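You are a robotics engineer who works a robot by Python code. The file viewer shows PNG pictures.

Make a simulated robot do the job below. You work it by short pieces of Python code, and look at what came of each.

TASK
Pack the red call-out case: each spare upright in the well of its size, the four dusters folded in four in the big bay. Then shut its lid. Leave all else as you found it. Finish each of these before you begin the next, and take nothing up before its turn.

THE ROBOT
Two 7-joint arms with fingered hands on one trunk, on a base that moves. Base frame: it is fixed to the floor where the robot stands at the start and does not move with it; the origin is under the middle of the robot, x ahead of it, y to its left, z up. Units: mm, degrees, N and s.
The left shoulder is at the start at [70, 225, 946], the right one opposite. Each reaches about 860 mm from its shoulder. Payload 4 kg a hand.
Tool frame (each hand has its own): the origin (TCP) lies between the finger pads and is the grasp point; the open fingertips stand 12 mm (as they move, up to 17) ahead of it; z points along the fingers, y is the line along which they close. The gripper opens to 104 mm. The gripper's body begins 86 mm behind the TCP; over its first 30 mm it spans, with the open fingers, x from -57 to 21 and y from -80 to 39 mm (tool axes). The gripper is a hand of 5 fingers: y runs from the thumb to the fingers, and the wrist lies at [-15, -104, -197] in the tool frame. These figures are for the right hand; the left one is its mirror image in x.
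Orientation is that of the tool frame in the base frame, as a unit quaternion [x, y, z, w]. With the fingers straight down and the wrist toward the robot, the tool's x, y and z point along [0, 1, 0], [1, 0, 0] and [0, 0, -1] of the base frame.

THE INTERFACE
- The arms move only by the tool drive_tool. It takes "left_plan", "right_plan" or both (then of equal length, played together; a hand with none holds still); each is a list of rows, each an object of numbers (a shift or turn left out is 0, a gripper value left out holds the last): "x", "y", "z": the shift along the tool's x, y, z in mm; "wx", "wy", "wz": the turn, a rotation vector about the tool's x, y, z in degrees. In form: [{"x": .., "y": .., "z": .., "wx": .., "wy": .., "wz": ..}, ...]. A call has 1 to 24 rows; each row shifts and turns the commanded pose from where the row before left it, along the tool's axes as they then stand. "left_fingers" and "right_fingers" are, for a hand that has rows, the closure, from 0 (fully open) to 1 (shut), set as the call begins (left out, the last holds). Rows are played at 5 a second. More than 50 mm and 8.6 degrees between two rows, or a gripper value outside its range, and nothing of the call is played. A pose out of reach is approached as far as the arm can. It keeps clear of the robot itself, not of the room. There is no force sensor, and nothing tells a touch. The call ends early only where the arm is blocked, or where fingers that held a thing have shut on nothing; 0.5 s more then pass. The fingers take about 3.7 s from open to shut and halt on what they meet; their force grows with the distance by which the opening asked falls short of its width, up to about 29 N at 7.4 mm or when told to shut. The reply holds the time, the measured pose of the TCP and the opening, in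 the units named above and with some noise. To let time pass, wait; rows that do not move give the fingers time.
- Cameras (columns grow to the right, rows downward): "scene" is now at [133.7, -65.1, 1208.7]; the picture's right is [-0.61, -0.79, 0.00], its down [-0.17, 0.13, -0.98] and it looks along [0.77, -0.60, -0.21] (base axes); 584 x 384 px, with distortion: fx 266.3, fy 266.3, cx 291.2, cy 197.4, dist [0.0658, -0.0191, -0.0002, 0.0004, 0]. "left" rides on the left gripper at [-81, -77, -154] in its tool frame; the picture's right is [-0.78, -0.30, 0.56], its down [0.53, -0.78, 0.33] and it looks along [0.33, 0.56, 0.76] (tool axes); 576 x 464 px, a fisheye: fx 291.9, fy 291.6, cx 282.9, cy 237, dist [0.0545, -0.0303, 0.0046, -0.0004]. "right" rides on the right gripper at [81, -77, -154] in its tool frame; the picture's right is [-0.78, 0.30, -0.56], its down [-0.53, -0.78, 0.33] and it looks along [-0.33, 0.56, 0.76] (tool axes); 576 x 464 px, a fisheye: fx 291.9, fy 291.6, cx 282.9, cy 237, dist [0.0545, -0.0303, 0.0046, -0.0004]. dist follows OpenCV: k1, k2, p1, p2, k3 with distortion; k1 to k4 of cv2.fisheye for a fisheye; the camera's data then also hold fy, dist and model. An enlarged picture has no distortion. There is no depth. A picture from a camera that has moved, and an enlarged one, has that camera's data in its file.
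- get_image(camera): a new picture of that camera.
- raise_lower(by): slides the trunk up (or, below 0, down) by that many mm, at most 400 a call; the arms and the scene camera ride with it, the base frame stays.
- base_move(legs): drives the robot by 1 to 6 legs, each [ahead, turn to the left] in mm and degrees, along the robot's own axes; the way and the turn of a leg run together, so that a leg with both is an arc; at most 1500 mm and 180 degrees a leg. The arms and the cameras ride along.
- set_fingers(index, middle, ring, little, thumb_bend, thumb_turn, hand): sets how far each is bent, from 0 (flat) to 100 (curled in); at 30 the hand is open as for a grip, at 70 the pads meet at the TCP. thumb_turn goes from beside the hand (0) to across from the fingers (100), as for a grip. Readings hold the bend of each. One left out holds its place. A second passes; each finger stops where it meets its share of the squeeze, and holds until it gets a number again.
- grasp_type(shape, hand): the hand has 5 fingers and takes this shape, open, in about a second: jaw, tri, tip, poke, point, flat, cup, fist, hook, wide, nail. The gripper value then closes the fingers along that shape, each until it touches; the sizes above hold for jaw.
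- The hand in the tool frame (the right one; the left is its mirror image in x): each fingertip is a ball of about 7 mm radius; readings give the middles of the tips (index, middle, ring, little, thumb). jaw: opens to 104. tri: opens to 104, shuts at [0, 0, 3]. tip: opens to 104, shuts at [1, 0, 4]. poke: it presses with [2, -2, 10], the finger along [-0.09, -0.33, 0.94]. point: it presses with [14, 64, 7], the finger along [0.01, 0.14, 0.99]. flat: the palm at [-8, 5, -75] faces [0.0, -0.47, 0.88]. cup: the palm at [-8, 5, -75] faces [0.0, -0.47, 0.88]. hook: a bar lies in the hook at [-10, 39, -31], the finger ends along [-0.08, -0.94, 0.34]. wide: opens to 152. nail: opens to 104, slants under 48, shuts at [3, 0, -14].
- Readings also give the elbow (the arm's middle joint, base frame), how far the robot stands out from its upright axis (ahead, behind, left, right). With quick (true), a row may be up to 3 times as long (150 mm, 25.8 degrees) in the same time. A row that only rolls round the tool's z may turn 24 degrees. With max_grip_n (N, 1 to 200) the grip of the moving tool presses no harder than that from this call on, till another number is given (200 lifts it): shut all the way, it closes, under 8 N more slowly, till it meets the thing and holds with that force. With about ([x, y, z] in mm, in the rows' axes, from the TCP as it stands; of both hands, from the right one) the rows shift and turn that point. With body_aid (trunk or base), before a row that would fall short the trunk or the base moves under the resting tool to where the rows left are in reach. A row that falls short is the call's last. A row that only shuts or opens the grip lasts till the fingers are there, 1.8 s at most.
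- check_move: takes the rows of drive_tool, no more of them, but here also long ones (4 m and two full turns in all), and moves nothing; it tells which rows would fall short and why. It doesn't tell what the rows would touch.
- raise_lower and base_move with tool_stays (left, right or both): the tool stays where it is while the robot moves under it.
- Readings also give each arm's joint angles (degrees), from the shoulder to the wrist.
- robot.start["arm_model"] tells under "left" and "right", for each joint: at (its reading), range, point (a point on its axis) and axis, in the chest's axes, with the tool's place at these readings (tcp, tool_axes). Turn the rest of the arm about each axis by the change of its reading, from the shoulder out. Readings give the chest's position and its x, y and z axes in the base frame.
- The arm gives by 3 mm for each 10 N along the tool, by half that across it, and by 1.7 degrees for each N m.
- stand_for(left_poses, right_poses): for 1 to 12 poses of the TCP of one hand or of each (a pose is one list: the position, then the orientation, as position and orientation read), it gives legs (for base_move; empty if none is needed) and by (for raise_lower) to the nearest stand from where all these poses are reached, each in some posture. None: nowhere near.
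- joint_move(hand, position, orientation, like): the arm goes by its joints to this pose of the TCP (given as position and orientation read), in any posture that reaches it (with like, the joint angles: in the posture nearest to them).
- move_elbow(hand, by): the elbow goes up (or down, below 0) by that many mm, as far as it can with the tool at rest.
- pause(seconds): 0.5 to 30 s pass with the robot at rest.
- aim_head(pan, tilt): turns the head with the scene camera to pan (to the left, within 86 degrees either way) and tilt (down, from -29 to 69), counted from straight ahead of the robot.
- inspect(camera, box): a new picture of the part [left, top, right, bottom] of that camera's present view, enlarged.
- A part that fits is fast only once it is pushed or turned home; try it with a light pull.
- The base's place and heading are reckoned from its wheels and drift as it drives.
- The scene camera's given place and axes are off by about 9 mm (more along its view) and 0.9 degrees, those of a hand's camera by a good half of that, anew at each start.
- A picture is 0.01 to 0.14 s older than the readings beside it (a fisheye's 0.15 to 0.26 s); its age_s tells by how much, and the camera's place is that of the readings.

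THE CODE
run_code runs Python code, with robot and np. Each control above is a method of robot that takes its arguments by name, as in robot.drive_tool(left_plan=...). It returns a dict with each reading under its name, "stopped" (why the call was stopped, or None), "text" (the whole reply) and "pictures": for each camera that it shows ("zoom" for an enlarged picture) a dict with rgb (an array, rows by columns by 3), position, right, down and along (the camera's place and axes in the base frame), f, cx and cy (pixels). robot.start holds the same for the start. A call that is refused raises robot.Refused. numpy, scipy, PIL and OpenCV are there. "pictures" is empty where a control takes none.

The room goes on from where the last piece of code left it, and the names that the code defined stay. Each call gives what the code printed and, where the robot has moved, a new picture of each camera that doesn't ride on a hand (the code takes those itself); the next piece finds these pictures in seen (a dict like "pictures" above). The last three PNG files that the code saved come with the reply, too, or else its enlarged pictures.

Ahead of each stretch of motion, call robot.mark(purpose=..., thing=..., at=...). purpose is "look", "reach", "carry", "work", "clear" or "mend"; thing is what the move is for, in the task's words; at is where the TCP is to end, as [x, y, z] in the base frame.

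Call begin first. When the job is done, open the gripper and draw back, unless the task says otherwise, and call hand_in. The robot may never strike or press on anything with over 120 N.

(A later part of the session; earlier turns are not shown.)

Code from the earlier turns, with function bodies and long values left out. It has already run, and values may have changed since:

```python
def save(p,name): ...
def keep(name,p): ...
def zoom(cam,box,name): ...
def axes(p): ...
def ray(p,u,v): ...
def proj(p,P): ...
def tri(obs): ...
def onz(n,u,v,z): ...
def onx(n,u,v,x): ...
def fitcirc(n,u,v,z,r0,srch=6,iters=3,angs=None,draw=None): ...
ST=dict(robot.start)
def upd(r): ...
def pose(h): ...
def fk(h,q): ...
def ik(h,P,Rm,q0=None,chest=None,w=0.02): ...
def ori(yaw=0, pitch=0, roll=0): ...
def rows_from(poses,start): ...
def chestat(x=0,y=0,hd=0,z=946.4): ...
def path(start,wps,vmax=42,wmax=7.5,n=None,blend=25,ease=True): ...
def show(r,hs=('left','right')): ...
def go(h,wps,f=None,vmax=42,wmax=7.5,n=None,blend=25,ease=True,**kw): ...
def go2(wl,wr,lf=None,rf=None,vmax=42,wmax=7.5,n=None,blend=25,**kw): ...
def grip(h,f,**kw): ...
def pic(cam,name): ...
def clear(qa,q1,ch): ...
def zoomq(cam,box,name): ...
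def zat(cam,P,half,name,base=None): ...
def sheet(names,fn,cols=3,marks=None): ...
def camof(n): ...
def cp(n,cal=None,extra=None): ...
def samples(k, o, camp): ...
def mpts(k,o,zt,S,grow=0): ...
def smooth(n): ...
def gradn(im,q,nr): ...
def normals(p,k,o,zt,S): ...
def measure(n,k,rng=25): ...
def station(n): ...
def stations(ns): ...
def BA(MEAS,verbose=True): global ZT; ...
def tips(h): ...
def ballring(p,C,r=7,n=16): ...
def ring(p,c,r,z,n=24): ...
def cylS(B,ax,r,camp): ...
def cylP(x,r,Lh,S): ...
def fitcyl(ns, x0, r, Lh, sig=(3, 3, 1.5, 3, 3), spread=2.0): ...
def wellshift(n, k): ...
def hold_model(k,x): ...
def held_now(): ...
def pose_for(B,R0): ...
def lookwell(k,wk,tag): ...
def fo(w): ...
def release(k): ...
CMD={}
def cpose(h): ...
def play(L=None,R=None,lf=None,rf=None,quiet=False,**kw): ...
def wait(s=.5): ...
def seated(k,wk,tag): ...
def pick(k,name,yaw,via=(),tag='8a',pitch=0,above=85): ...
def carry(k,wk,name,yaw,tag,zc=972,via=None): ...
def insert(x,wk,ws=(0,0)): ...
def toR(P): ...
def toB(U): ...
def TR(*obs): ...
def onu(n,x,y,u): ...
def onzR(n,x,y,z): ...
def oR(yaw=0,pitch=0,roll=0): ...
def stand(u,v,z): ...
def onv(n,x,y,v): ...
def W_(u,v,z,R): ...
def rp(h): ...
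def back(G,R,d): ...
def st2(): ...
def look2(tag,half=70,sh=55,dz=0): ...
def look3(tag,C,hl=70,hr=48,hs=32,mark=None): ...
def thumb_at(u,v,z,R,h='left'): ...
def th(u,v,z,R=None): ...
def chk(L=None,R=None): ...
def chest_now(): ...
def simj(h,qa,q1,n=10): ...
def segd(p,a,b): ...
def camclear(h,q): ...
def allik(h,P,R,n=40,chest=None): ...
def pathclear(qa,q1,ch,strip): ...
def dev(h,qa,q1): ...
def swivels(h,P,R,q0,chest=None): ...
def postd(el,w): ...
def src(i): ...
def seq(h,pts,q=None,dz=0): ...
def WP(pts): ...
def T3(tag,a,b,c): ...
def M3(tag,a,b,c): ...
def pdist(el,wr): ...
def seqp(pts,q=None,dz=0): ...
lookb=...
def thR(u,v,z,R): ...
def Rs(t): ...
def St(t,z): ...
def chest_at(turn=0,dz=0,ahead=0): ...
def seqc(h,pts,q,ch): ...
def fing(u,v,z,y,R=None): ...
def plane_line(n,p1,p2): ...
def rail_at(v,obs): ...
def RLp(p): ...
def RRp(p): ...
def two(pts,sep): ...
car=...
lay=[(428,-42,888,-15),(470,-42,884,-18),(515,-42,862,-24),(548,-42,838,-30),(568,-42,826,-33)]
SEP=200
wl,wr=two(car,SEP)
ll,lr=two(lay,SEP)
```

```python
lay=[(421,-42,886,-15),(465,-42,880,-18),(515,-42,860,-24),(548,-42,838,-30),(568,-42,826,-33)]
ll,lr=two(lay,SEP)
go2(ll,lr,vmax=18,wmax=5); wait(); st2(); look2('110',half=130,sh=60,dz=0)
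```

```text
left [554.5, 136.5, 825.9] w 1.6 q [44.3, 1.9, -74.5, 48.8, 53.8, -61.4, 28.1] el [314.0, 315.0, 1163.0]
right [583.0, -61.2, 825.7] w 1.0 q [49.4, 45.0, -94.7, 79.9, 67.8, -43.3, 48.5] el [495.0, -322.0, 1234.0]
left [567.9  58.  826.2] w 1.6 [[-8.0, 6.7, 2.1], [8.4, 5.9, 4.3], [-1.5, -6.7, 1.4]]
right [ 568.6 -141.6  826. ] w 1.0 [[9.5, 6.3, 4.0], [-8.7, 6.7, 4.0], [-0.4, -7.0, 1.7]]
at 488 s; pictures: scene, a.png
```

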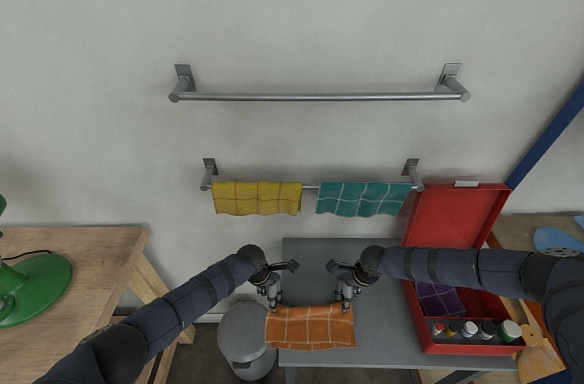

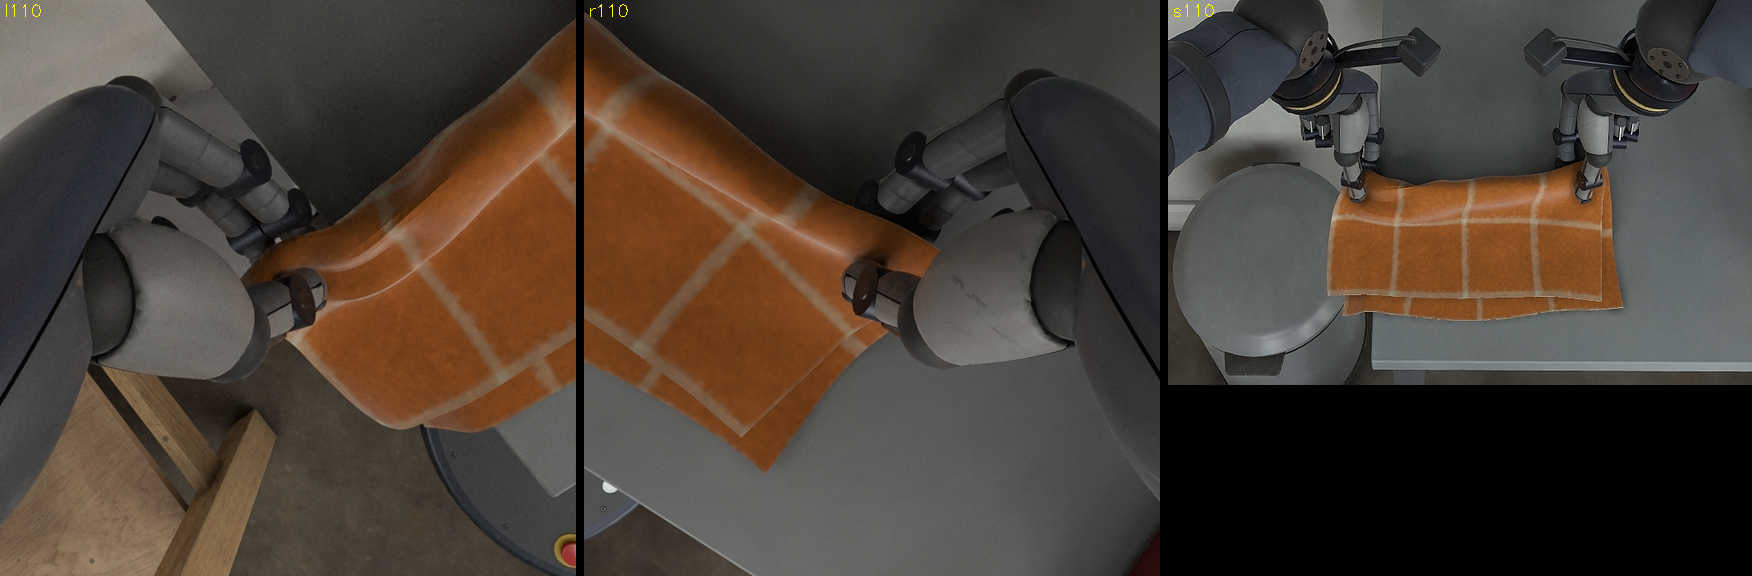

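```python
robot.mark(purpose='clear',thing='orange duster',at=toB([606,-142,860]).tolist())
rl,rr=two([(569,-42,826,-33),(571,-42,826,-33),(575,-42,827,-32),(582,-42,828,-29),(590,-42,830,-25),(598,-42,834,-21),(604,-42,846,-17),(606,-42,866,-13)],SEP)
wl=WP([(590,95,940,-25,5,-5),(530,150,1045,-70,42)]); wr=WP([(600,-170,980,25,-5,8),(590,-215,1170,57,5,5)])
XL=rl+path(rl[-1],wl,vmax=40,wmax=8);XR=rr+path(rr[-1],wr,vmax=40,wmax=8)
print(len(XL),len(XR))
if chk(XL,XR):
    play(L=XL,R=XR,lf=fo(34),rf=fo(34))
    robot.mark(purpose='reach',thing='orange duster',at=toB([535,57,805]).tolist())
    r=upd(robot.raise_lower(by=-210)); CMD.clear(); show(r); wait(); st2()
    look3('111',toB([535,-40,800]),hl=110,hr=110,hs=58)
```

```text
20 18
every row is in reach
left [504.7, 222.4, 1045.5] w 35.4 q [79.4, 45.9, -127.5, 95.0, 34.3, 38.8, 28.9] el [234.0, 535.0, 1340.0]
right [615.0, -132.1, 1169.8] w 33.8 q [73.0, 88.7, -80.6, 119.2, 105.4, -44.8, -21.5] el [383.0, -481.0, 1392.0]
left [504.6, 222.6, 836.2] w 35.4 q [79.2, 46.1, -127.1, 95.1, 33.8, 38.5, 29.2] el [233.0, 535.0, 1130.0]
right [614.6, -132.0, 960.5] w 33.8 q [73.0, 88.8, -80.7, 119.2, 105.3, -44.7, -21.5] el [383.0, -481.0, 1182.0]
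left [530.9 150.3 835.9] w 35.4 [[-9.1, 23.9, 4.4], [8.3, 24.2, 4.3], [-0.1, -25.3, 2.8]]
right [ 590.4 -216.3  960.1] w 33.8 [[9.1, 23.9, 4.6], [-9.4, 23.9, 3.1], [0.8, -25.1, 2.5]]
at 496 s; pictures: scene, a.png
```

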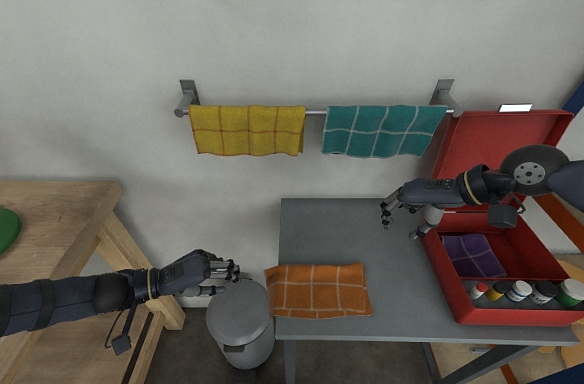

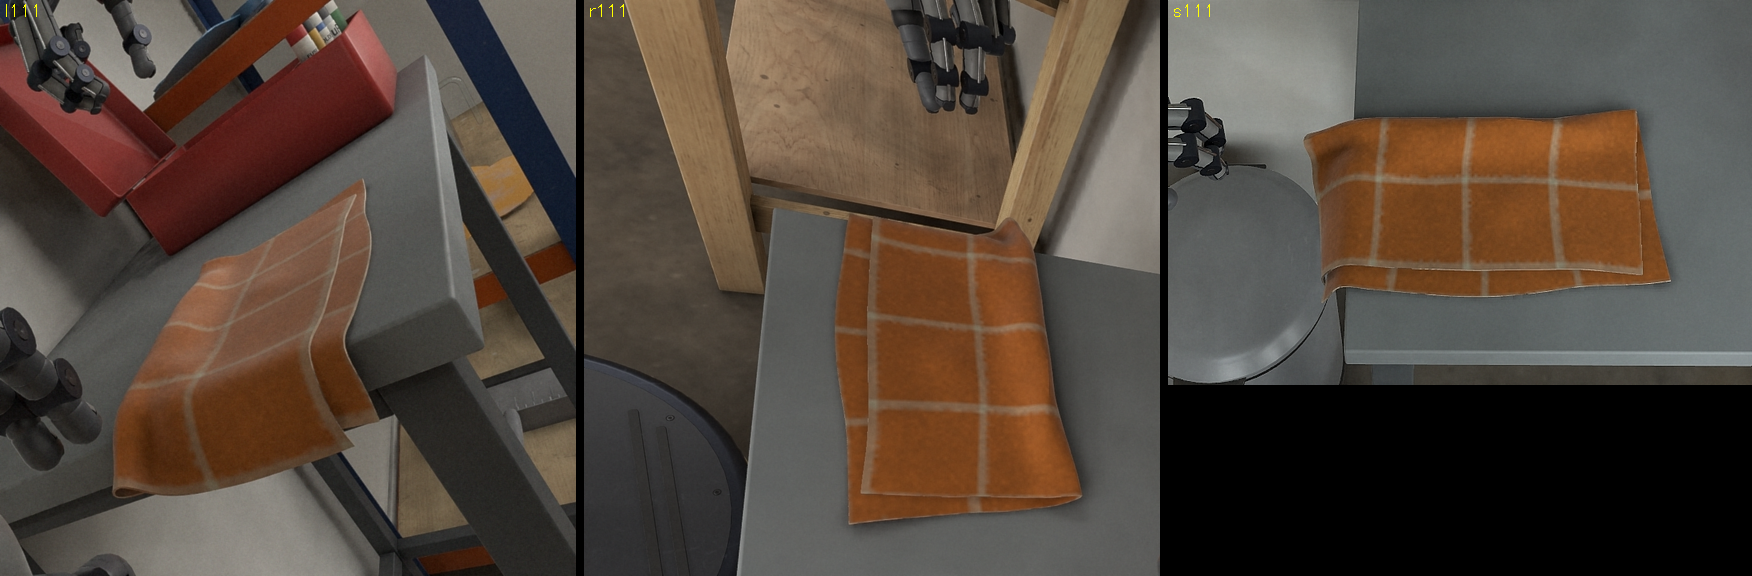

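```python
print('right end: top hem',M3('111',(356,195),(278,492),(474,273)),'bot hem',M3('111',(363,180),(265,523),(502,281)),'c1',M3('111',(202,264),(497,496),(467,110)))
print('left end: c1',M3('111',(114,490),(426,219),(137,137)),'mid',M3('111',(211,487),None,(152,195)),'top hem',M3('111',(353,445),None,(155,278)),'bot hem',M3('111',(379,420),None,(155,302)))
print('cross',M3('111',(193,376),(388,255),(212,178)),M3('111',(225,328),(394,328),(299,180)),M3('111',(251,278),(398,409),(387,184)))
print(onv('l111',211,487,62).round(),onv('l111',353,445,60).round(),onv('l111',379,420,52).round())
```

```text
right end: top hem ([482.0, -151.0, 801.0], [1.1, 0.5, 0.8]) bot hem ([477.0, -168.0, 803.0], [0.5, 0.5, 0.5]) c1 ([599.0, -166.0, 810.0], [0.8, 1.0, 1.3])
left end: c1 ([584.0, 79.0, 793.0], [0.3, 1.5, 1.2]) mid ([549.0, 67.0, 771.0], [0.8, 0.8]) top hem ([489.0, 61.0, 767.0], [2.7, 2.7]) bot hem ([473.0, 60.0, 772.0], [0.4, 0.4])
cross ([548.0, 22.0, 804.0], [0.9, 0.2, 0.9]) ([549.0, -38.0, 799.0], [1.2, 0.6, 1.1]) ([546.0, -101.0, 800.0], [0.6, 0.3, 0.9])
[552.  62. 768.] [487.  60. 765.] [476.  52. 767.]
at 496 s; pictures: none, as the robot has not moved
```

```python
RH=oR(-90,76,0); tt=np.array([0,-41.5,3.]); U=537
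a=[th(U-2,118,752),th(U,90,746)]
X=[th(U,76,745),th(U,64,745),th(U,53,745),th(U,45,746),th(U,42,750),th(U,44,755),th(U,49,758.5),th(U,54,763),th(U,59,769),th(U,62,775),th(U,63,779)]
if chk(a+X+[W_(U,58,805,RH)]):
    XL=path(pose('left'),a,vmax=28,wmax=7,ease=True)
    play(L=XL,lf=fo(66)); print(ST['left_grip_width'])
    zat('left',toB([U,55,770]),90,'la')
    play(L=X); p=rp('left')
    X=[W_(U,p[1]+(58-p[1])*min(i/6,1),p[2]+(805-p[2])*min(max(i-1,0)/8,1),RH) for i in range(1,14)]
    play(L=X,lf=1,max_grip_n=9); wait(); st2()
    look3('112',toB([U,55,800]),hl=80,hr=50,hs=36)
```

```text
every row is in reach
left [519.6, 156.1, 786.9] w 64.7 q [50.2, 11.5, -116.8, 30.6, 32.2, 99.7, 38.6] el [305.0, 372.0, 971.0]
64.7
left [523.7, 130.2, 820.3] w 64.7 q [56.5, 16.4, -118.7, 48.2, 34.1, 89.6, 34.7] el [311.0, 404.0, 1000.0]
left [523.8, 131.9, 805.2] w 0.0 q [54.0, 13.9, -118.3, 41.9, 33.7, 92.6, 35.7] el [311.0, 389.0, 988.0]
left [537.2  57.8 805.2] w 0.0 [[-10.3, 3.7, 4.0], [7.5, 1.8, 5.2], [-0.1, -12.6, 3.8]]
right [ 590.8 -216.3  959.7] w 33.8 [[9.1, 23.9, 4.6], [-9.4, 23.9, 3.1], [0.8, -25.1, 2.5]]
at 507 s; pictures: scene, a.png
```

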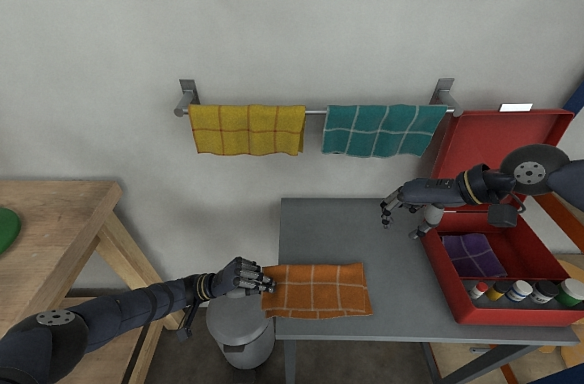

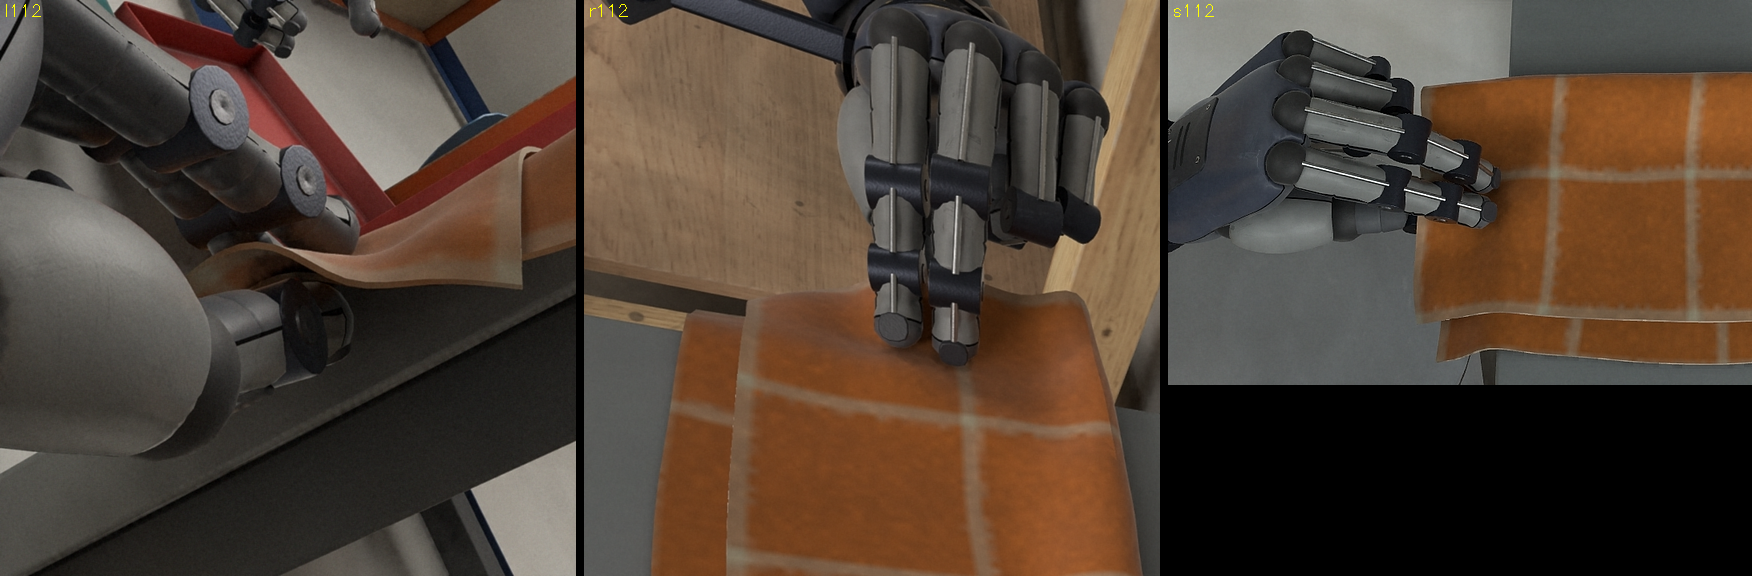

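```python
robot.mark(purpose='work',thing='orange duster',at=toB([537,-16,830]).tolist())
a=WP([(U,85,833,-90,64),(U,106,878,-90,46),(U,108,910,-90,34)])
b=WP([(U,68,908,-90,18),(U,28,888,-90,-5),(U,2,858,-90,-20),(U,-8,840,-90,-28),(U,-16,831,-90,-35)])
if chk(a+b):
    go('left',a,vmax=18,wmax=6); wait(); st2()
    look3('113',toB([540,20,830]),hl=130,hr=80,hs=55)
```

```text
every row is in reach
left [516.7, 181.8, 910.3] w 0.0 q [93.8, 36.7, -127.3, 93.5, 10.3, 44.1, 58.5] el [285.0, 510.0, 1193.0]
left [537.1 108.1 910.1] w 0.0 [[-10.3, 3.7, 4.0], [7.5, 1.8, 5.2], [-0.7, -10.7, 4.1]]
right [ 590.9 -216.2  959.6] w 33.8 [[9.1, 23.9, 4.6], [-9.4, 23.9, 3.1], [0.8, -25.1, 2.5]]
at 510 s; pictures: scene, a.png
```

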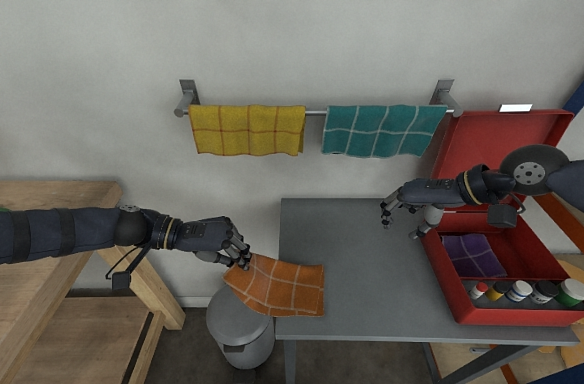

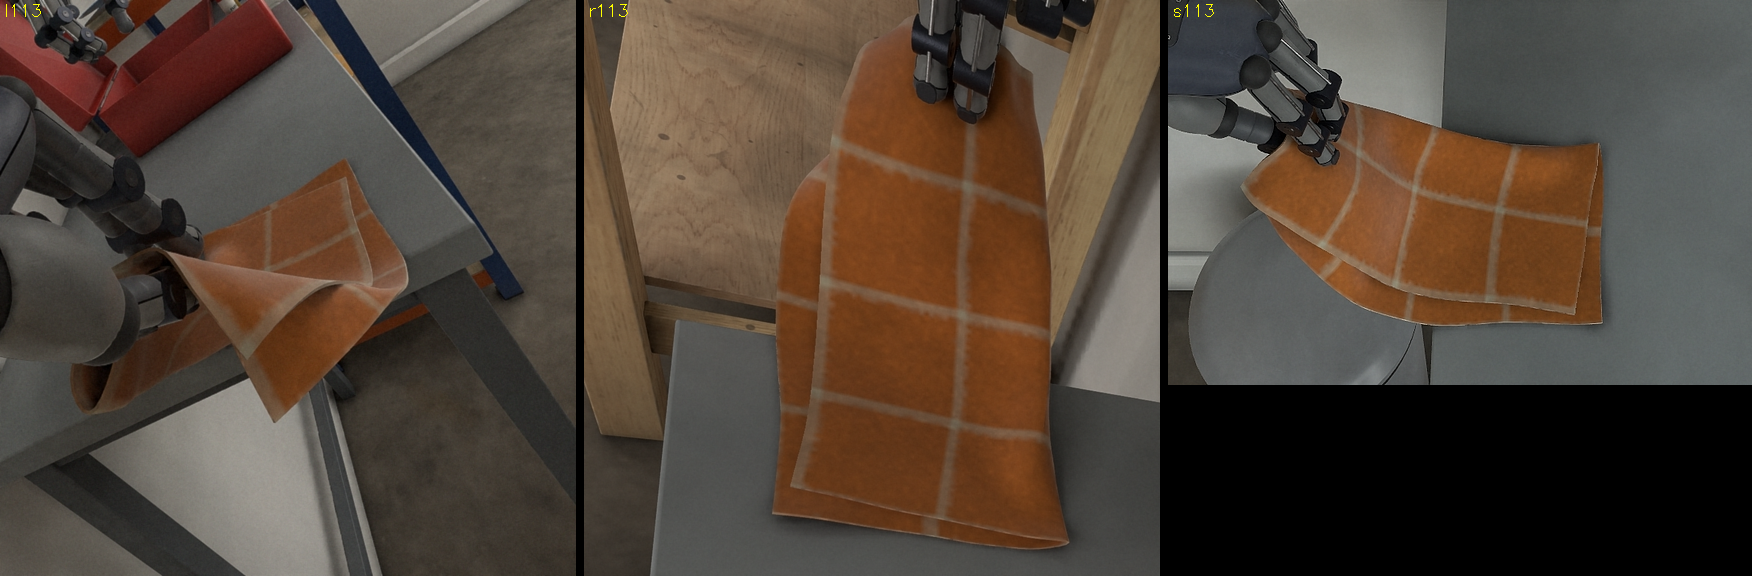

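```python
print('top hem',M3('113',(347,178),(208,486),(406,313)),'bot hem',M3('113',(346,160),(189,514),(434,323)),'c1',M3('113',None,(485,543),(431,144)),'mid',M3('113',(272,207),(358,518),(420,221)))
print('cross',M3('113',(268,245),(373,425),(334,211)),M3('113',None,(378,316),(247,191)))
```

```text
top hem ([478.0, -45.0, 800.0], [1.6, 0.9, 1.1]) bot hem ([472.0, -62.0, 802.0], [0.8, 0.6, 0.5]) c1 ([597.0, -69.0, 802.0], [0.4, 0.4]) mid ([536.0, -58.0, 803.0], [3.8, 1.9, 2.4])
cross ([542.0, -5.0, 810.0], [5.4, 5.6, 4.9]) ([552.0, 58.0, 819.0], [0.5, 0.5])
at 510 s; pictures: none, as the robot has not moved
```

```python
b=WP([(U,130,910,-90,35),(U,75,910,-91,18),(U-1,30,890,-93,-5),(U-2,2,860,-94,-20),(U-2,-9,840,-95,-29)])
if chk(b+WP([(U-2,-18,831,-95,-35),(U-2,-70,835,-95,-17)])):
    go('left',b[:1],vmax=12)
    go('left',b[1:],vmax=18,wmax=6); wait(); st2()
    look3('114',toB([540,10,810]),hl=140,hr=65,hs=45)
```

```text
every row is in reach
left [513.3, 203.5, 909.9] w 0.0 q [93.9, 38.8, -127.9, 92.0, 9.4, 47.9, 58.4] el [275.0, 516.0, 1193.0]
left [530.6, 65.9, 839.5] w 0.0 q [68.4, -0.3, -86.4, 83.1, -108.6, 84.1, 155.2] el [387.0, 327.0, 1065.0]
left [534.5  -8.7 839.3] w 0.0 [[-10.3, 3.7, 4.0], [7.4, 3.1, 4.0], [-0.7, -10.7, 4.1]]
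right [ 590.9 -216.4  959.6] w 33.8 [[9.1, 23.9, 4.6], [-9.4, 23.9, 3.1], [0.8, -25.1, 2.5]]
at 516 s; pictures: scene, a.png
```

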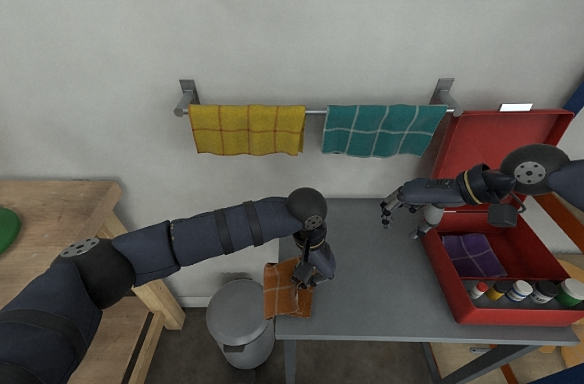

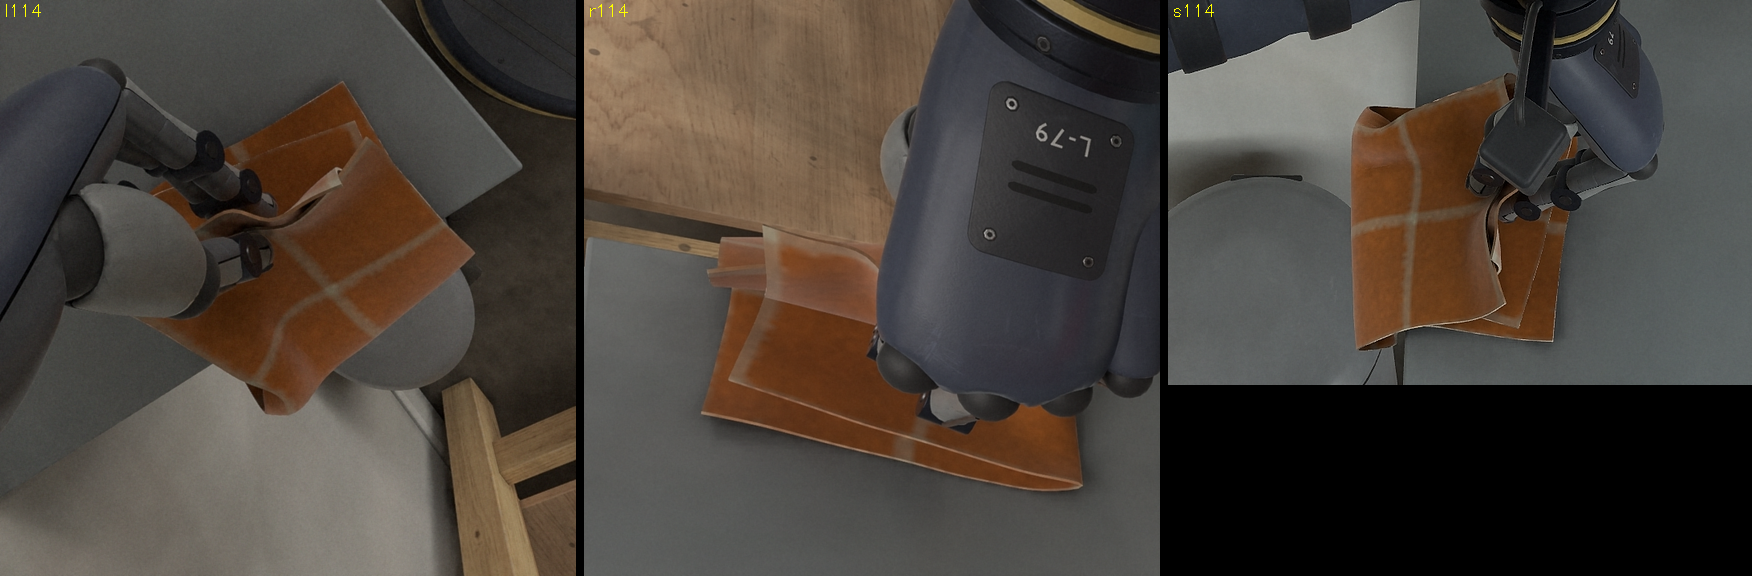

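```python
print('bot hem',M3('114',(343,82),(118,413),(385,340)),'top hem',M3('114',(355,121),(146,380),(350,326)),'c1',onzR('r114',497,487,804).round())
print('cross',M3('114',(331,292),None,(244,216)),'apex',M3('114',(378,336),None,(186,232)),M3('114',(474,253),None,(188,348)),'held corner',M3('114',(367,140),None,(337,304)))
```

```text
bot hem ([468.0, -31.0, 802.0], [0.9, 0.3, 0.8]) top hem ([476.0, -14.0, 799.0], [1.2, 0.5, 1.1]) c1 [592. -51. 804.]
cross ([531.0, 41.0, 808.0], [0.3, 0.3]) apex ([530.0, 74.0, 792.0], [0.7, 0.7]) ([473.0, 69.0, 778.0], [0.5, 0.5]) held corner ([470.0, -6.0, 843.0], [0.6, 0.6])
at 516 s; pictures: none, as the robot has not moved
```

```python
def release_fold(U,v0,yaw,du=-14):
    P=[(0,5,835,-31),(0,0,831,-35),(0,-1,830,-36),(0,-3,830,-36),(.05,-6,830,-35),(.15,-11,829,-33),(.3,-18,828,-30),(.5,-27,827,-26),(.75,-37,827,-21),(.9,-47,830,-17),(1,-54,845,-13)]
    return WP([(U+du*a,v0+dv,z,yaw,p) for a,dv,z,p in P])
X=release_fold(U-3,-24,-96)
if chk(X):
    play(L=X[:2])
    robot.mark(purpose='clear',thing='orange duster',at=X[-1][0].tolist())
    play(L=X[2:],lf=fo(30)); wait(0.8); st2()
    look3('115',toB([535,15,805]),hl=130,hr=65,hs=45)
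```

```text
every row is in reach
left [532.3, 50.1, 831.1] w 0.0 q [68.9, -6.1, -89.3, 77.8, -110.2, 86.3, 155.8] el [395.0, 295.0, 1068.0]
left [525.9, -4.5, 844.8] w 30.9 q [64.5, -1.1, -82.8, 84.2, -105.7, 72.8, 153.2] el [380.0, 320.0, 1046.0]
left [520.3 -77.7 844.8] w 30.9 [[-8.6, 21.9, 4.0], [8.6, 22.6, 2.7], [-0.4, -22.7, 2.2]]
right [ 590.9 -216.4  959.6] w 33.8 [[9.1, 23.9, 4.6], [-9.4, 23.9, 3.1], [0.8, -25.1, 2.5]]
at 520 s; pictures: scene, a.png
```

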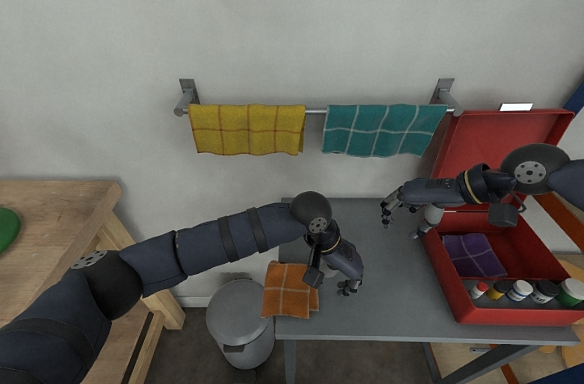

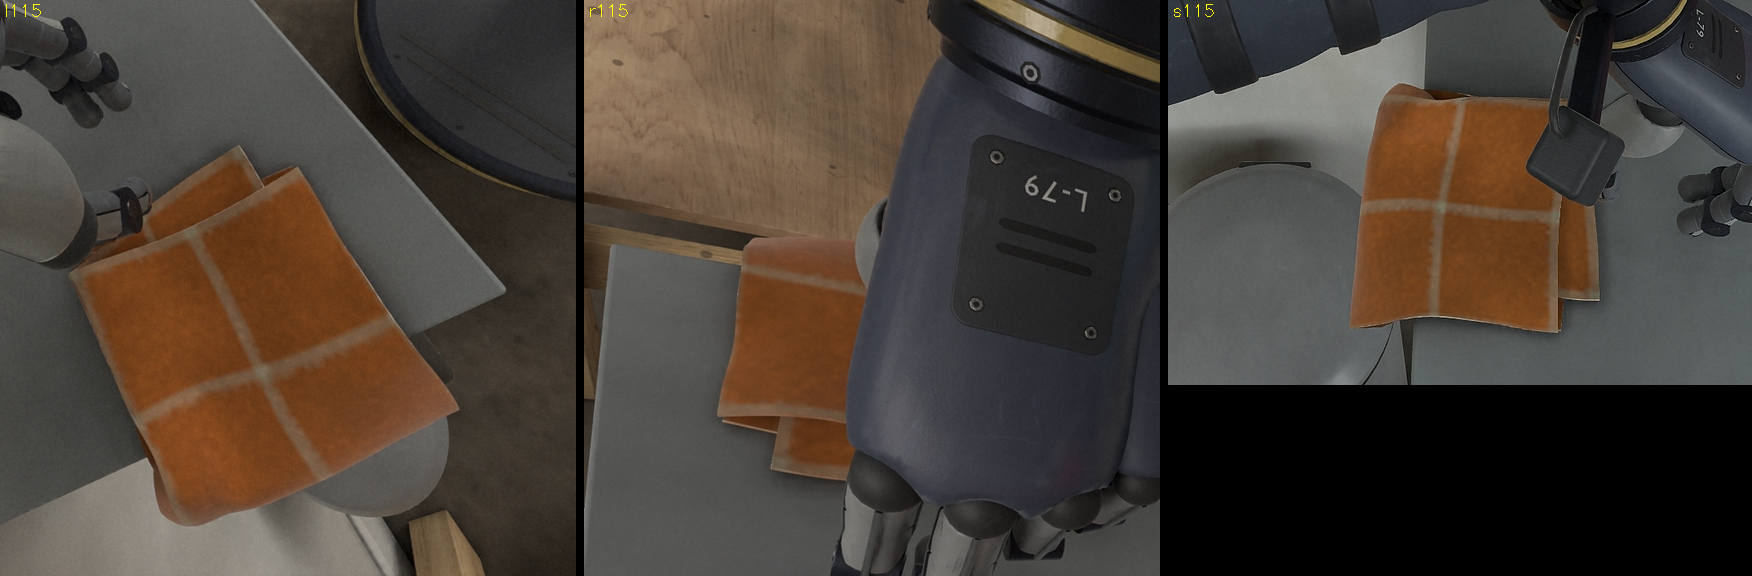

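```python
print('apex',M3('115',(326,476),None,(193,207)),M3('115',(458,408),None,(184,327)),M3('115',(178,522),None,(225,87)))
print('corners',M3('115',(297,167),(133,415),(391,331)),M3('115',(240,146),(187,468),(431,299)))
q=ST['left_joint angles']
for mid in [(535,40,960,-90,0),(535,110,950,-85,28),(545,150,1000,-75,30)]:
    qa=seq('left',[(522,-60,890,-94,-8),mid],q)
    P1,R1=W_(620,215,1215,oR(-8,6,-10))
    q1,e,el,wr=ik('left',P1,R1,q0=[83,30,-42,100,65,-98,35]); print(q1.round(),e,dev('left',qa,q1))
simj('left',qa,q1)
```

```text
apex ([536.0, 75.0, 792.0], [0.8, 0.8]) ([477.0, 76.0, 779.0], [0.4, 0.4]) ([596.0, 60.0, 815.0], [1.7, 1.7])
corners ([467.0, -30.0, 801.0], [0.7, 0.3, 0.7]) ([482.0, -51.0, 802.0], [1.0, 0.3, 0.8])
[522. -60. 890.] q [  66.    4.  -78.   91. -102.   73.  155.] e 0.0 el [ 419.  296. 1055.] wr [ 542.   15. 1100.]
[535.  40. 960.] q [ 67.  22. -66. 102. -91.  75. 151.] e 0.0 el [ 385.  392. 1069.] wr [ 550.  144. 1157.]
[ 83.  31. -39. 101.  68. -99.  40.] 0.0008700470354403154 (238, 0)
[522. -60. 890.] q [  66.    4.  -78.   91. -102.   73.  155.] e 0.0 el [ 419.  296. 1055.] wr [ 542.   15. 1100.]
[535. 110. 950.] q [ 42.  36. -44. 103. -74.  66. 125.] e 0.0 el [276. 447. 992.] wr [ 534.  295. 1075.]
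[ 83.  31. -39. 101.  68. -99.  40.] 0.0008700470354403154 (165, 0)
[522. -60. 890.] q [  66.    4.  -78.   91. -102.   73.  155.] e 0.0 el [ 419.  296. 1055.] wr [ 542.   15. 1100.]
[ 545.  150. 1000.] q [ 42.  43. -38. 108. -73.  62. 134.] e 0.0 el [ 255.  474. 1009.] wr [ 511.  336. 1119.]
[ 83.  31. -39. 101.  68. -99.  40.] 0.0008700470354403154 (171, 0)
tcp [ 545.  150. 1000.] el [ 255.  474. 1009.] wr [ 511.  336. 1119.] cam [ 430.  268. 1095.] z [ 0.13 -0.48 -0.87]
tcp [ 585.  122. 1109.] el [ 272.  472. 1021.] wr [ 519.  333. 1148.] cam [ 448.  252. 1133.] z [ 0.33 -0.72 -0.61]
tcp [ 622.  130. 1213.] el [ 289.  470. 1034.] wr [ 525.  328. 1178.] cam [ 468.  236. 1181.] z [ 0.51 -0.8  -0.31]
tcp [ 660.  163. 1293.] el [ 305.  467. 1049.] wr [ 529.  323. 1209.] cam [ 490.  225. 1235.] z [ 0.67 -0.74 -0.1 ]
tcp [ 697.  204. 1337.] el [ 320.  464. 1065.] wr [ 531.  317. 1240.] cam [ 514.  221. 1287.] z [ 0.8  -0.6  -0.04]
tcp [ 728.  236. 1343.] el [ 334.  461. 1083.] wr [ 530.  311. 1271.] cam [ 539.  219. 1329.] z [ 0.87 -0.47 -0.14]
tcp [ 743.  248. 1320.] el [ 346.  457. 1102.] wr [ 527.  304. 1302.] cam [ 559.  215. 1356.] z [ 0.84 -0.4  -0.37]
tcp [ 732.  241. 1280.] el [ 357.  453. 1122.] wr [ 522.  296. 1334.] cam [ 567.  203. 1368.] z [ 0.68 -0.37 -0.63]
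tcp [ 689.  225. 1241.] el [ 366.  448. 1143.] wr [ 514.  288. 1365.] cam [ 555.  187. 1371.] z [ 0.41 -0.32 -0.86]
tcp [ 620.  215. 1215.] el [ 373.  443. 1165.] wr [ 503.  279. 1395.] cam [ 521.  174. 1372.] z [ 0.08 -0.19 -0.98]
at 520 s; pictures: none, as the robot has not moved
```

```python
import io,contextlib
def chk2(L=None,R=None):
    f=io.StringIO()
    with contextlib.redirect_stdout(f): ok=chk(L,R)
    return ok,f.getvalue()[:230]
park=(620,215,1215,-8,6,-10)
V={'a':[(522,-60,890,-94,-8),(535,110,930,-85,28),(560,190,1000,-45,25),park],
   'b':[(522,-60,890,-94,-8),(535,110,900,-88,30),(540,170,880,-60,30),(560,200,950,-25,12),park],
   'c':[(522,-60,890,-94,-8),(535,110,920,-90,40),(550,190,950,-60,55),(580,210,1050,-20,35),park],
   'd':[(522,-60,890,-94,-8),(535,110,920,-100,30),(550,190,950,-80,60),(580,210,1050,-30,50),park],
   'e':[(522,-50,900,-94,0),(535,80,930,-100,35),(560,160,1000,-90,65),(580,200,1080,-40,55),park]}
for k,v in V.items():
    print(k,chk2(WP(v)))
```

```text
a (True, 'every row is in reach\n')
b (True, 'every row is in reach\n')
c (True, 'every row is in reach\n')
d (True, 'every row is in reach\n')
e (True, 'every row is in reach\n')
at 520 s; pictures: scene
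```

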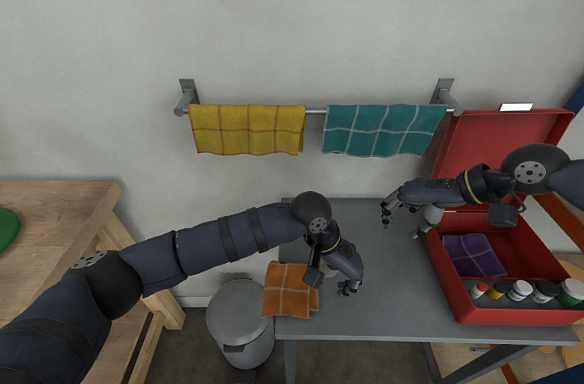

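```python
U=537
park=(630,205,1225,-6,4,-10)
XL=path(pose('left'),WP([(522,-60,890,-94,-8),(535,110,935,-85,28),(560,190,1020,-45,25),park]),vmax=44,wmax=8)
robot.mark(purpose='clear',thing='orange duster',at=toB(park[:3]).tolist())
if chk(XL):
    play(L=XL,lf=fo(48)); print(toR(np.array(ST['left_elbow'])))
    wr=WP([(570,-90,940,76,-18),(542,50,900,87,-48)])+[fing(U,110,815,37),fing(U,104,772,37),fing(U,90,762,37)]
    robot.mark(purpose='reach',thing='orange duster',at=toB([U,54,808]).tolist())
    if chk(None,wr+[fing(U,56,762,37),fing(U,52,804,4)]):
        go('right',wr,f=fo(60),vmax=32,wmax=8); wait(); st2(); print(toR(tips('right')).round(1))
        look3('116',toB([U,60,790]),hl=45,hr=90,hs=34)
```

```text
every row is in reach
left [594.0, 291.8, 1224.8] w 47.3 q [142.6, 36.1, -122.3, 97.5, 113.2, -50.0, 41.5] el [195.0, 472.0, 1399.0]
[ 258.79  440.27 1399.  ]
every row is in reach
right [520.7, 151.3, 797.3] w 59.5 q [67.7, -8.2, -97.2, 59.0, 69.3, -102.5, -7.2] el [502.0, -16.0, 1060.0]
left [ 629.   206.2 1224.2] w 47.3 [[-9.3, 30.9, 4.5], [8.8, 31.8, 3.2], [0.1, -32.0, 3.1]]
right [536.9  77.3 797.6] w 59.5 [[8.9, 36.9, 3.9], [-9.0, 37.2, 3.7], [0.4, -38.3, 2.9]]
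[[527.9  90.  762.8]
 [545.8  90.4 762.5]
 [561.  124.6 828.3]
 [574.3 129.  832.6]
 [536.6  57.9 830.7]]
at 530 s; pictures: scene, a.png
```

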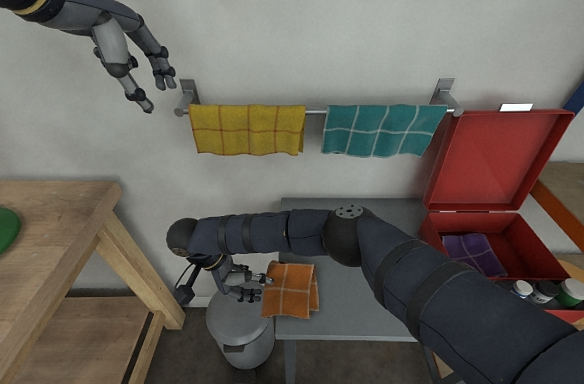

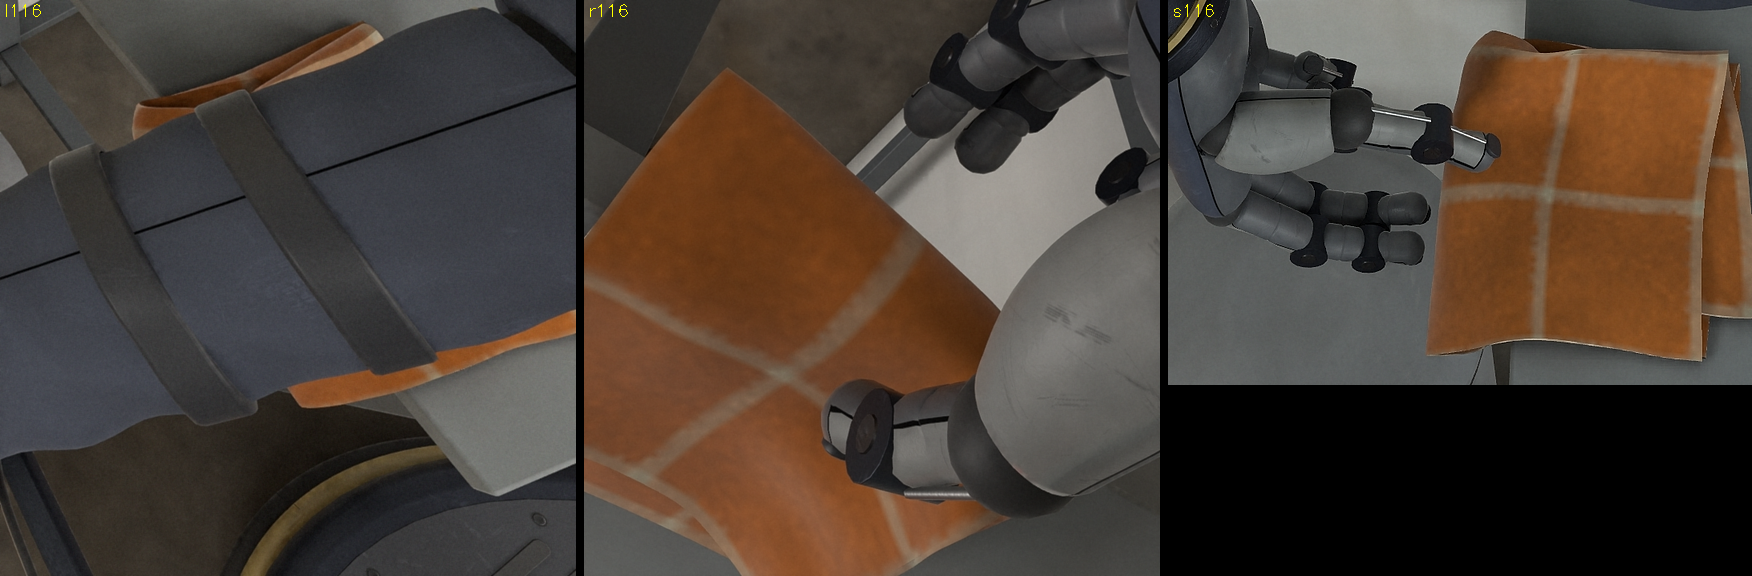

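```python
def scoop2(U,z0=760,ve=43.5):
    v=ve+12
    play(R=[fing(U,v+24,z0,37),fing(U,v+11,z0,37),fing(U,v+1,z0+1,37),fing(U,v,z0+4,37),fing(U,v,768,37)])
    X=[]
    for i in range(1,14):
        t=min(i/11,1); y=37+(4-37)*t
        X.append(fing(U,v-3*max(t-.7,0)/.3,770+33*t,y))
    play(R=X,rf=1,max_grip_n=8); wait(); st2()
scoop2(U)
look3('117',toB([U,40,805]),hl=45,hr=90,hs=38)
```

```text
right [525.7, 117.7, 802.6] w 59.5 q [68.0, -1.1, -96.6, 69.0, 69.2, -103.6, -4.5] el [522.0, -52.0, 1060.0]
right [524.7, 128.9, 808.1] w 0.0 q [68.4, -3.1, -96.1, 66.6, 69.4, -104.2, -5.1] el [518.0, -41.0, 1063.0]
left [ 629.   206.2 1224.2] w 47.3 [[-9.3, 30.9, 4.5], [8.8, 31.8, 3.2], [0.1, -32.0, 3.1]]
right [537.5  54.6 808.1] w 0.0 [[9.0, 2.3, 3.7], [-7.7, 2.9, 5.5], [0.5, -12.0, 3.4]]
at 535 s; pictures: scene, a.png
```

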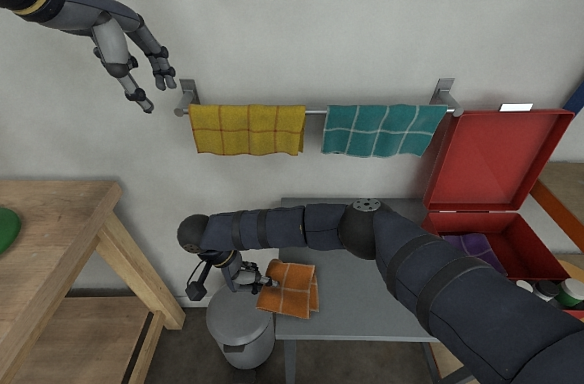

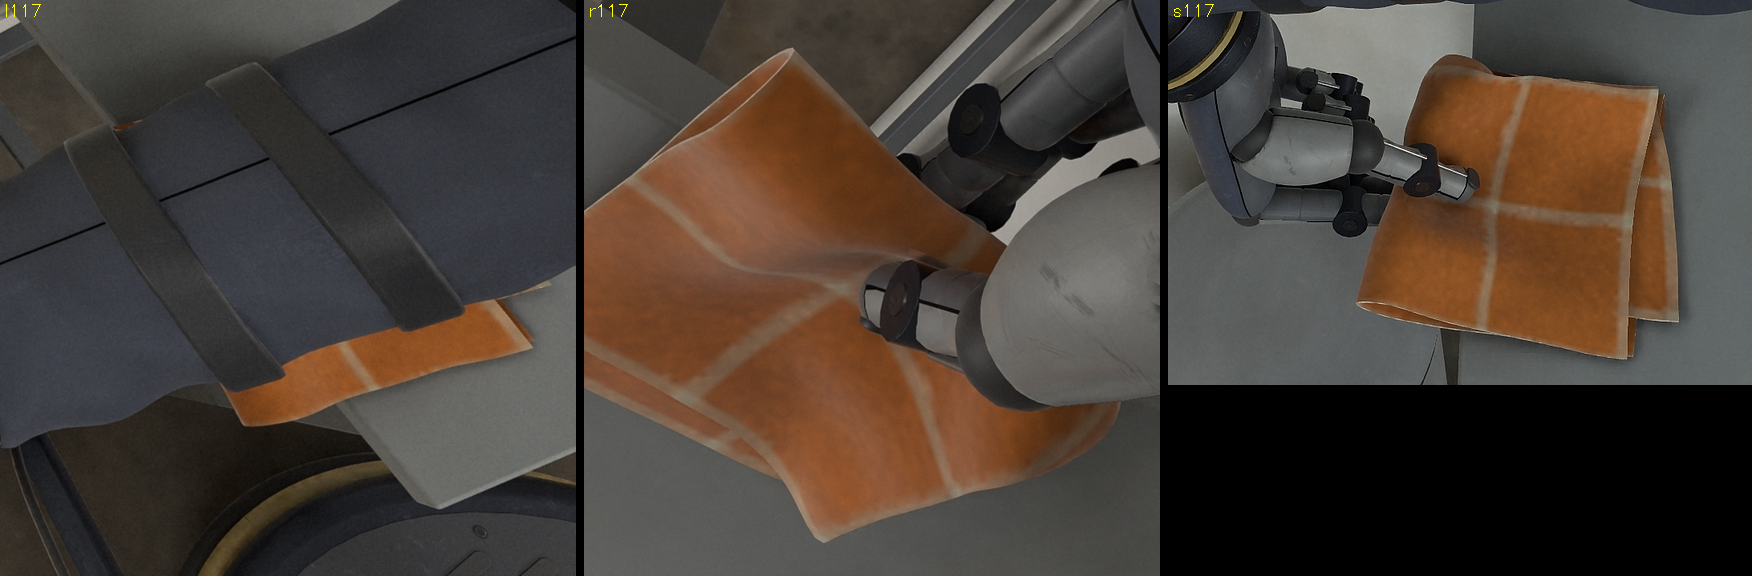

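```python
UB=609
robot.mark(purpose='carry',thing='orange duster',at=toB([UB,-450,846]).tolist())
a=[(U+1,48,850,90,-54),(U+8,8,935,80,-34),(578,-130,966,0,-27),(UB-4,-268,958,-80,-26,2),(UB-1,-292,942,-86,-26,2)]
b=[(UB,-338,926,-86,-26,2),(UB,-378,892,-86,-28,2),(UB,-412,860,-86,-30,2),(UB,-447,846,-86,-29,2)]
seqp(a+b)
if chk(None,WP(a+b)):
    go('right',WP(a),vmax=30,wmax=8.2); wait(0.5); st2(); print('elbow',toR(np.array(ST['right_elbow'])).round())
    look3('118',pose('right')[0]-[0,0,50],hl=45,hr=130,hs=45)
```

```text
[538.  48. 850.] q [  71.    6.  -90.   82.   71. -103.   -1.] e 0.0 el [ 526. -162. 1080.] wr [ 553.  146. 1050.] post 400
[545.   8. 935.] q [ 74.  26. -75. 105.  77. -98.   7.] e 0.0 el [ 531. -276. 1104.] wr [ 564.   29. 1157.] post 338
[ 578. -130.  966.] q [  70.   55.  -64.  118.   74. -100.   70.] e 0.0 el [ 461. -426. 1122.] wr [ 574. -145. 1189.] post 188
[ 605. -268.  958.] q [  65.   75.  -62.  117.   76. -102.  132.] e 0.0 el [ 379. -499. 1150.] wr [ 581. -265. 1180.] post 100
[ 608. -292.  942.] q [ 63.  77. -63. 116.  76. -99. 134.] e 0.0 el [ 366. -506. 1152.] wr [ 585. -286. 1164.] post 94
[ 609. -338.  926.] q [ 60.  83. -65. 112.  75. -92. 127.] e 0.0 el [ 338. -519. 1164.] wr [ 586. -332. 1148.] post 91
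[ 609. -378.  892.] q [ 56.  87. -68. 107.  76. -82. 120.] e 0.0 el [ 319. -527. 1172.] wr [ 586. -380. 1114.] post 94
[ 609. -412.  860.] q [ 53.  89. -71. 101.  78. -74. 113.] e 0.0 el [ 311. -530. 1175.] wr [ 587. -422. 1082.] post 91
[ 609. -447.  846.] q [ 52.  90. -72.  97.  78. -70. 109.] e 0.0 el [ 306. -531. 1177.] wr [ 587. -453. 1068.] post 86
every row is in reach
right [640.3, -205.9, 942.2] w 0.0 q [60.9, 77.9, -61.3, 116.5, 75.3, -98.7, 134.4] el [429.0, -453.0, 1152.0]
left [ 629.2  205.8 1224.2] w 47.3 [[-9.3, 30.9, 4.5], [8.8, 31.8, 3.2], [0.1, -32.0, 3.1]]
right [ 605.6 -292.8  942.5] w 0.0 [[9.0, 2.3, 3.7], [-7.7, 2.9, 5.5], [-0.9, -12.2, 3.6]]
elbow [ 363. -508. 1152.]
at 543 s; pictures: scene, a.png
```

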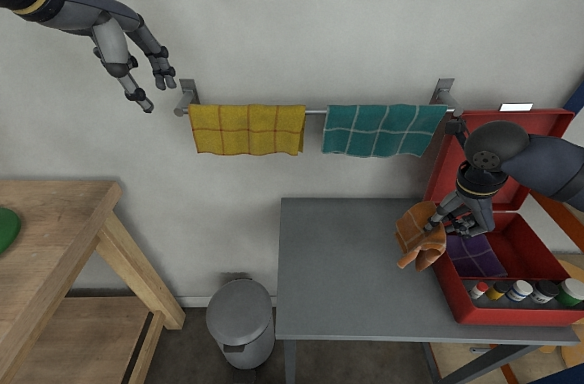

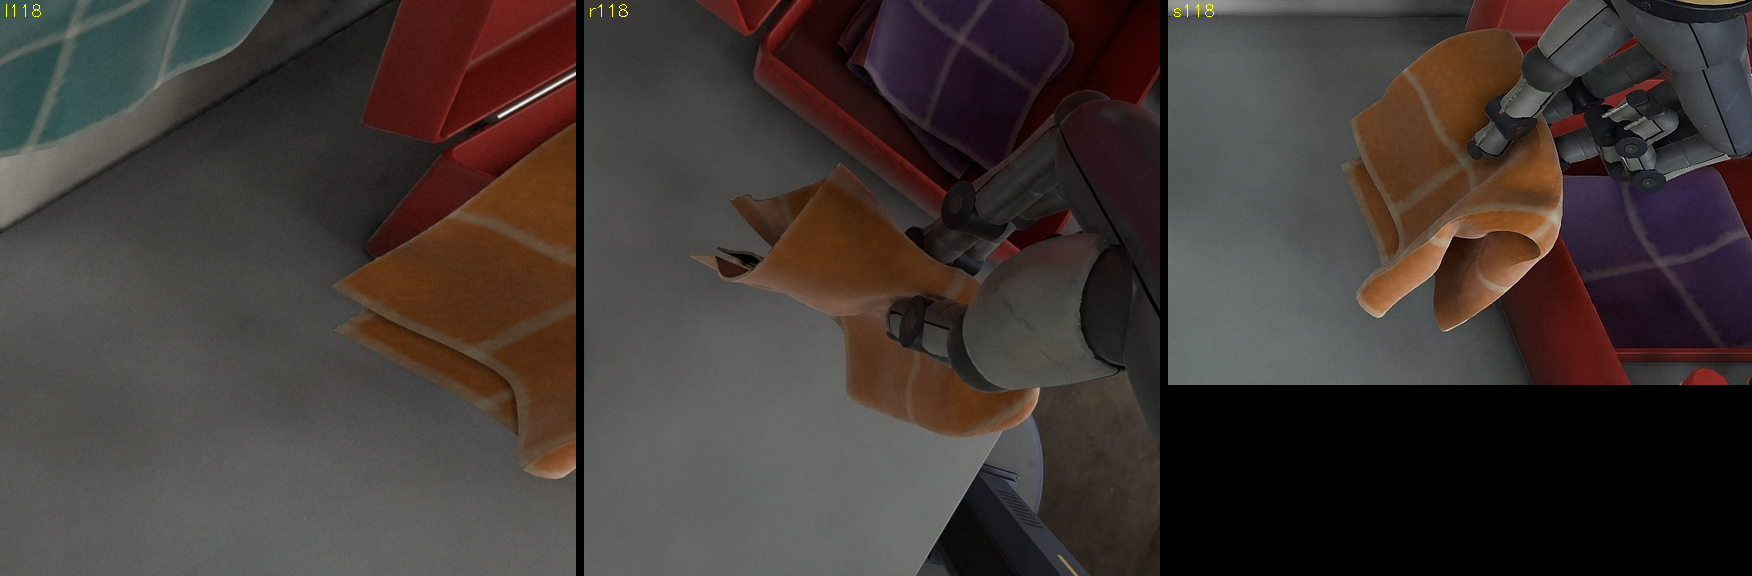

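```python
if chk(None,WP(b)):
    go('right',WP(b),vmax=16); wait(0.5); st2(); print('elbow',toR(np.array(ST['right_elbow'])).round())
    lookb('119',toB([612,-410,830]),hl=30)
```

```text
every row is in reach
right [664.8, -358.4, 845.9] w 0.0 q [47.5, 89.6, -67.8, 96.7, 78.3, -70.5, 108.9] el [377.0, -483.0, 1177.0]
left [ 629.1  205.8 1224.2] w 47.3 [[-9.3, 30.9, 4.5], [8.8, 31.8, 3.2], [0.1, -32.0, 3.1]]
right [ 608.7 -447.2  846.1] w 0.0 [[9.0, 2.3, 3.7], [-7.7, 2.9, 5.5], [-0.9, -12.2, 3.6]]
elbow [ 306. -531. 1177.]
at 547 s; pictures: scene, a.png
```

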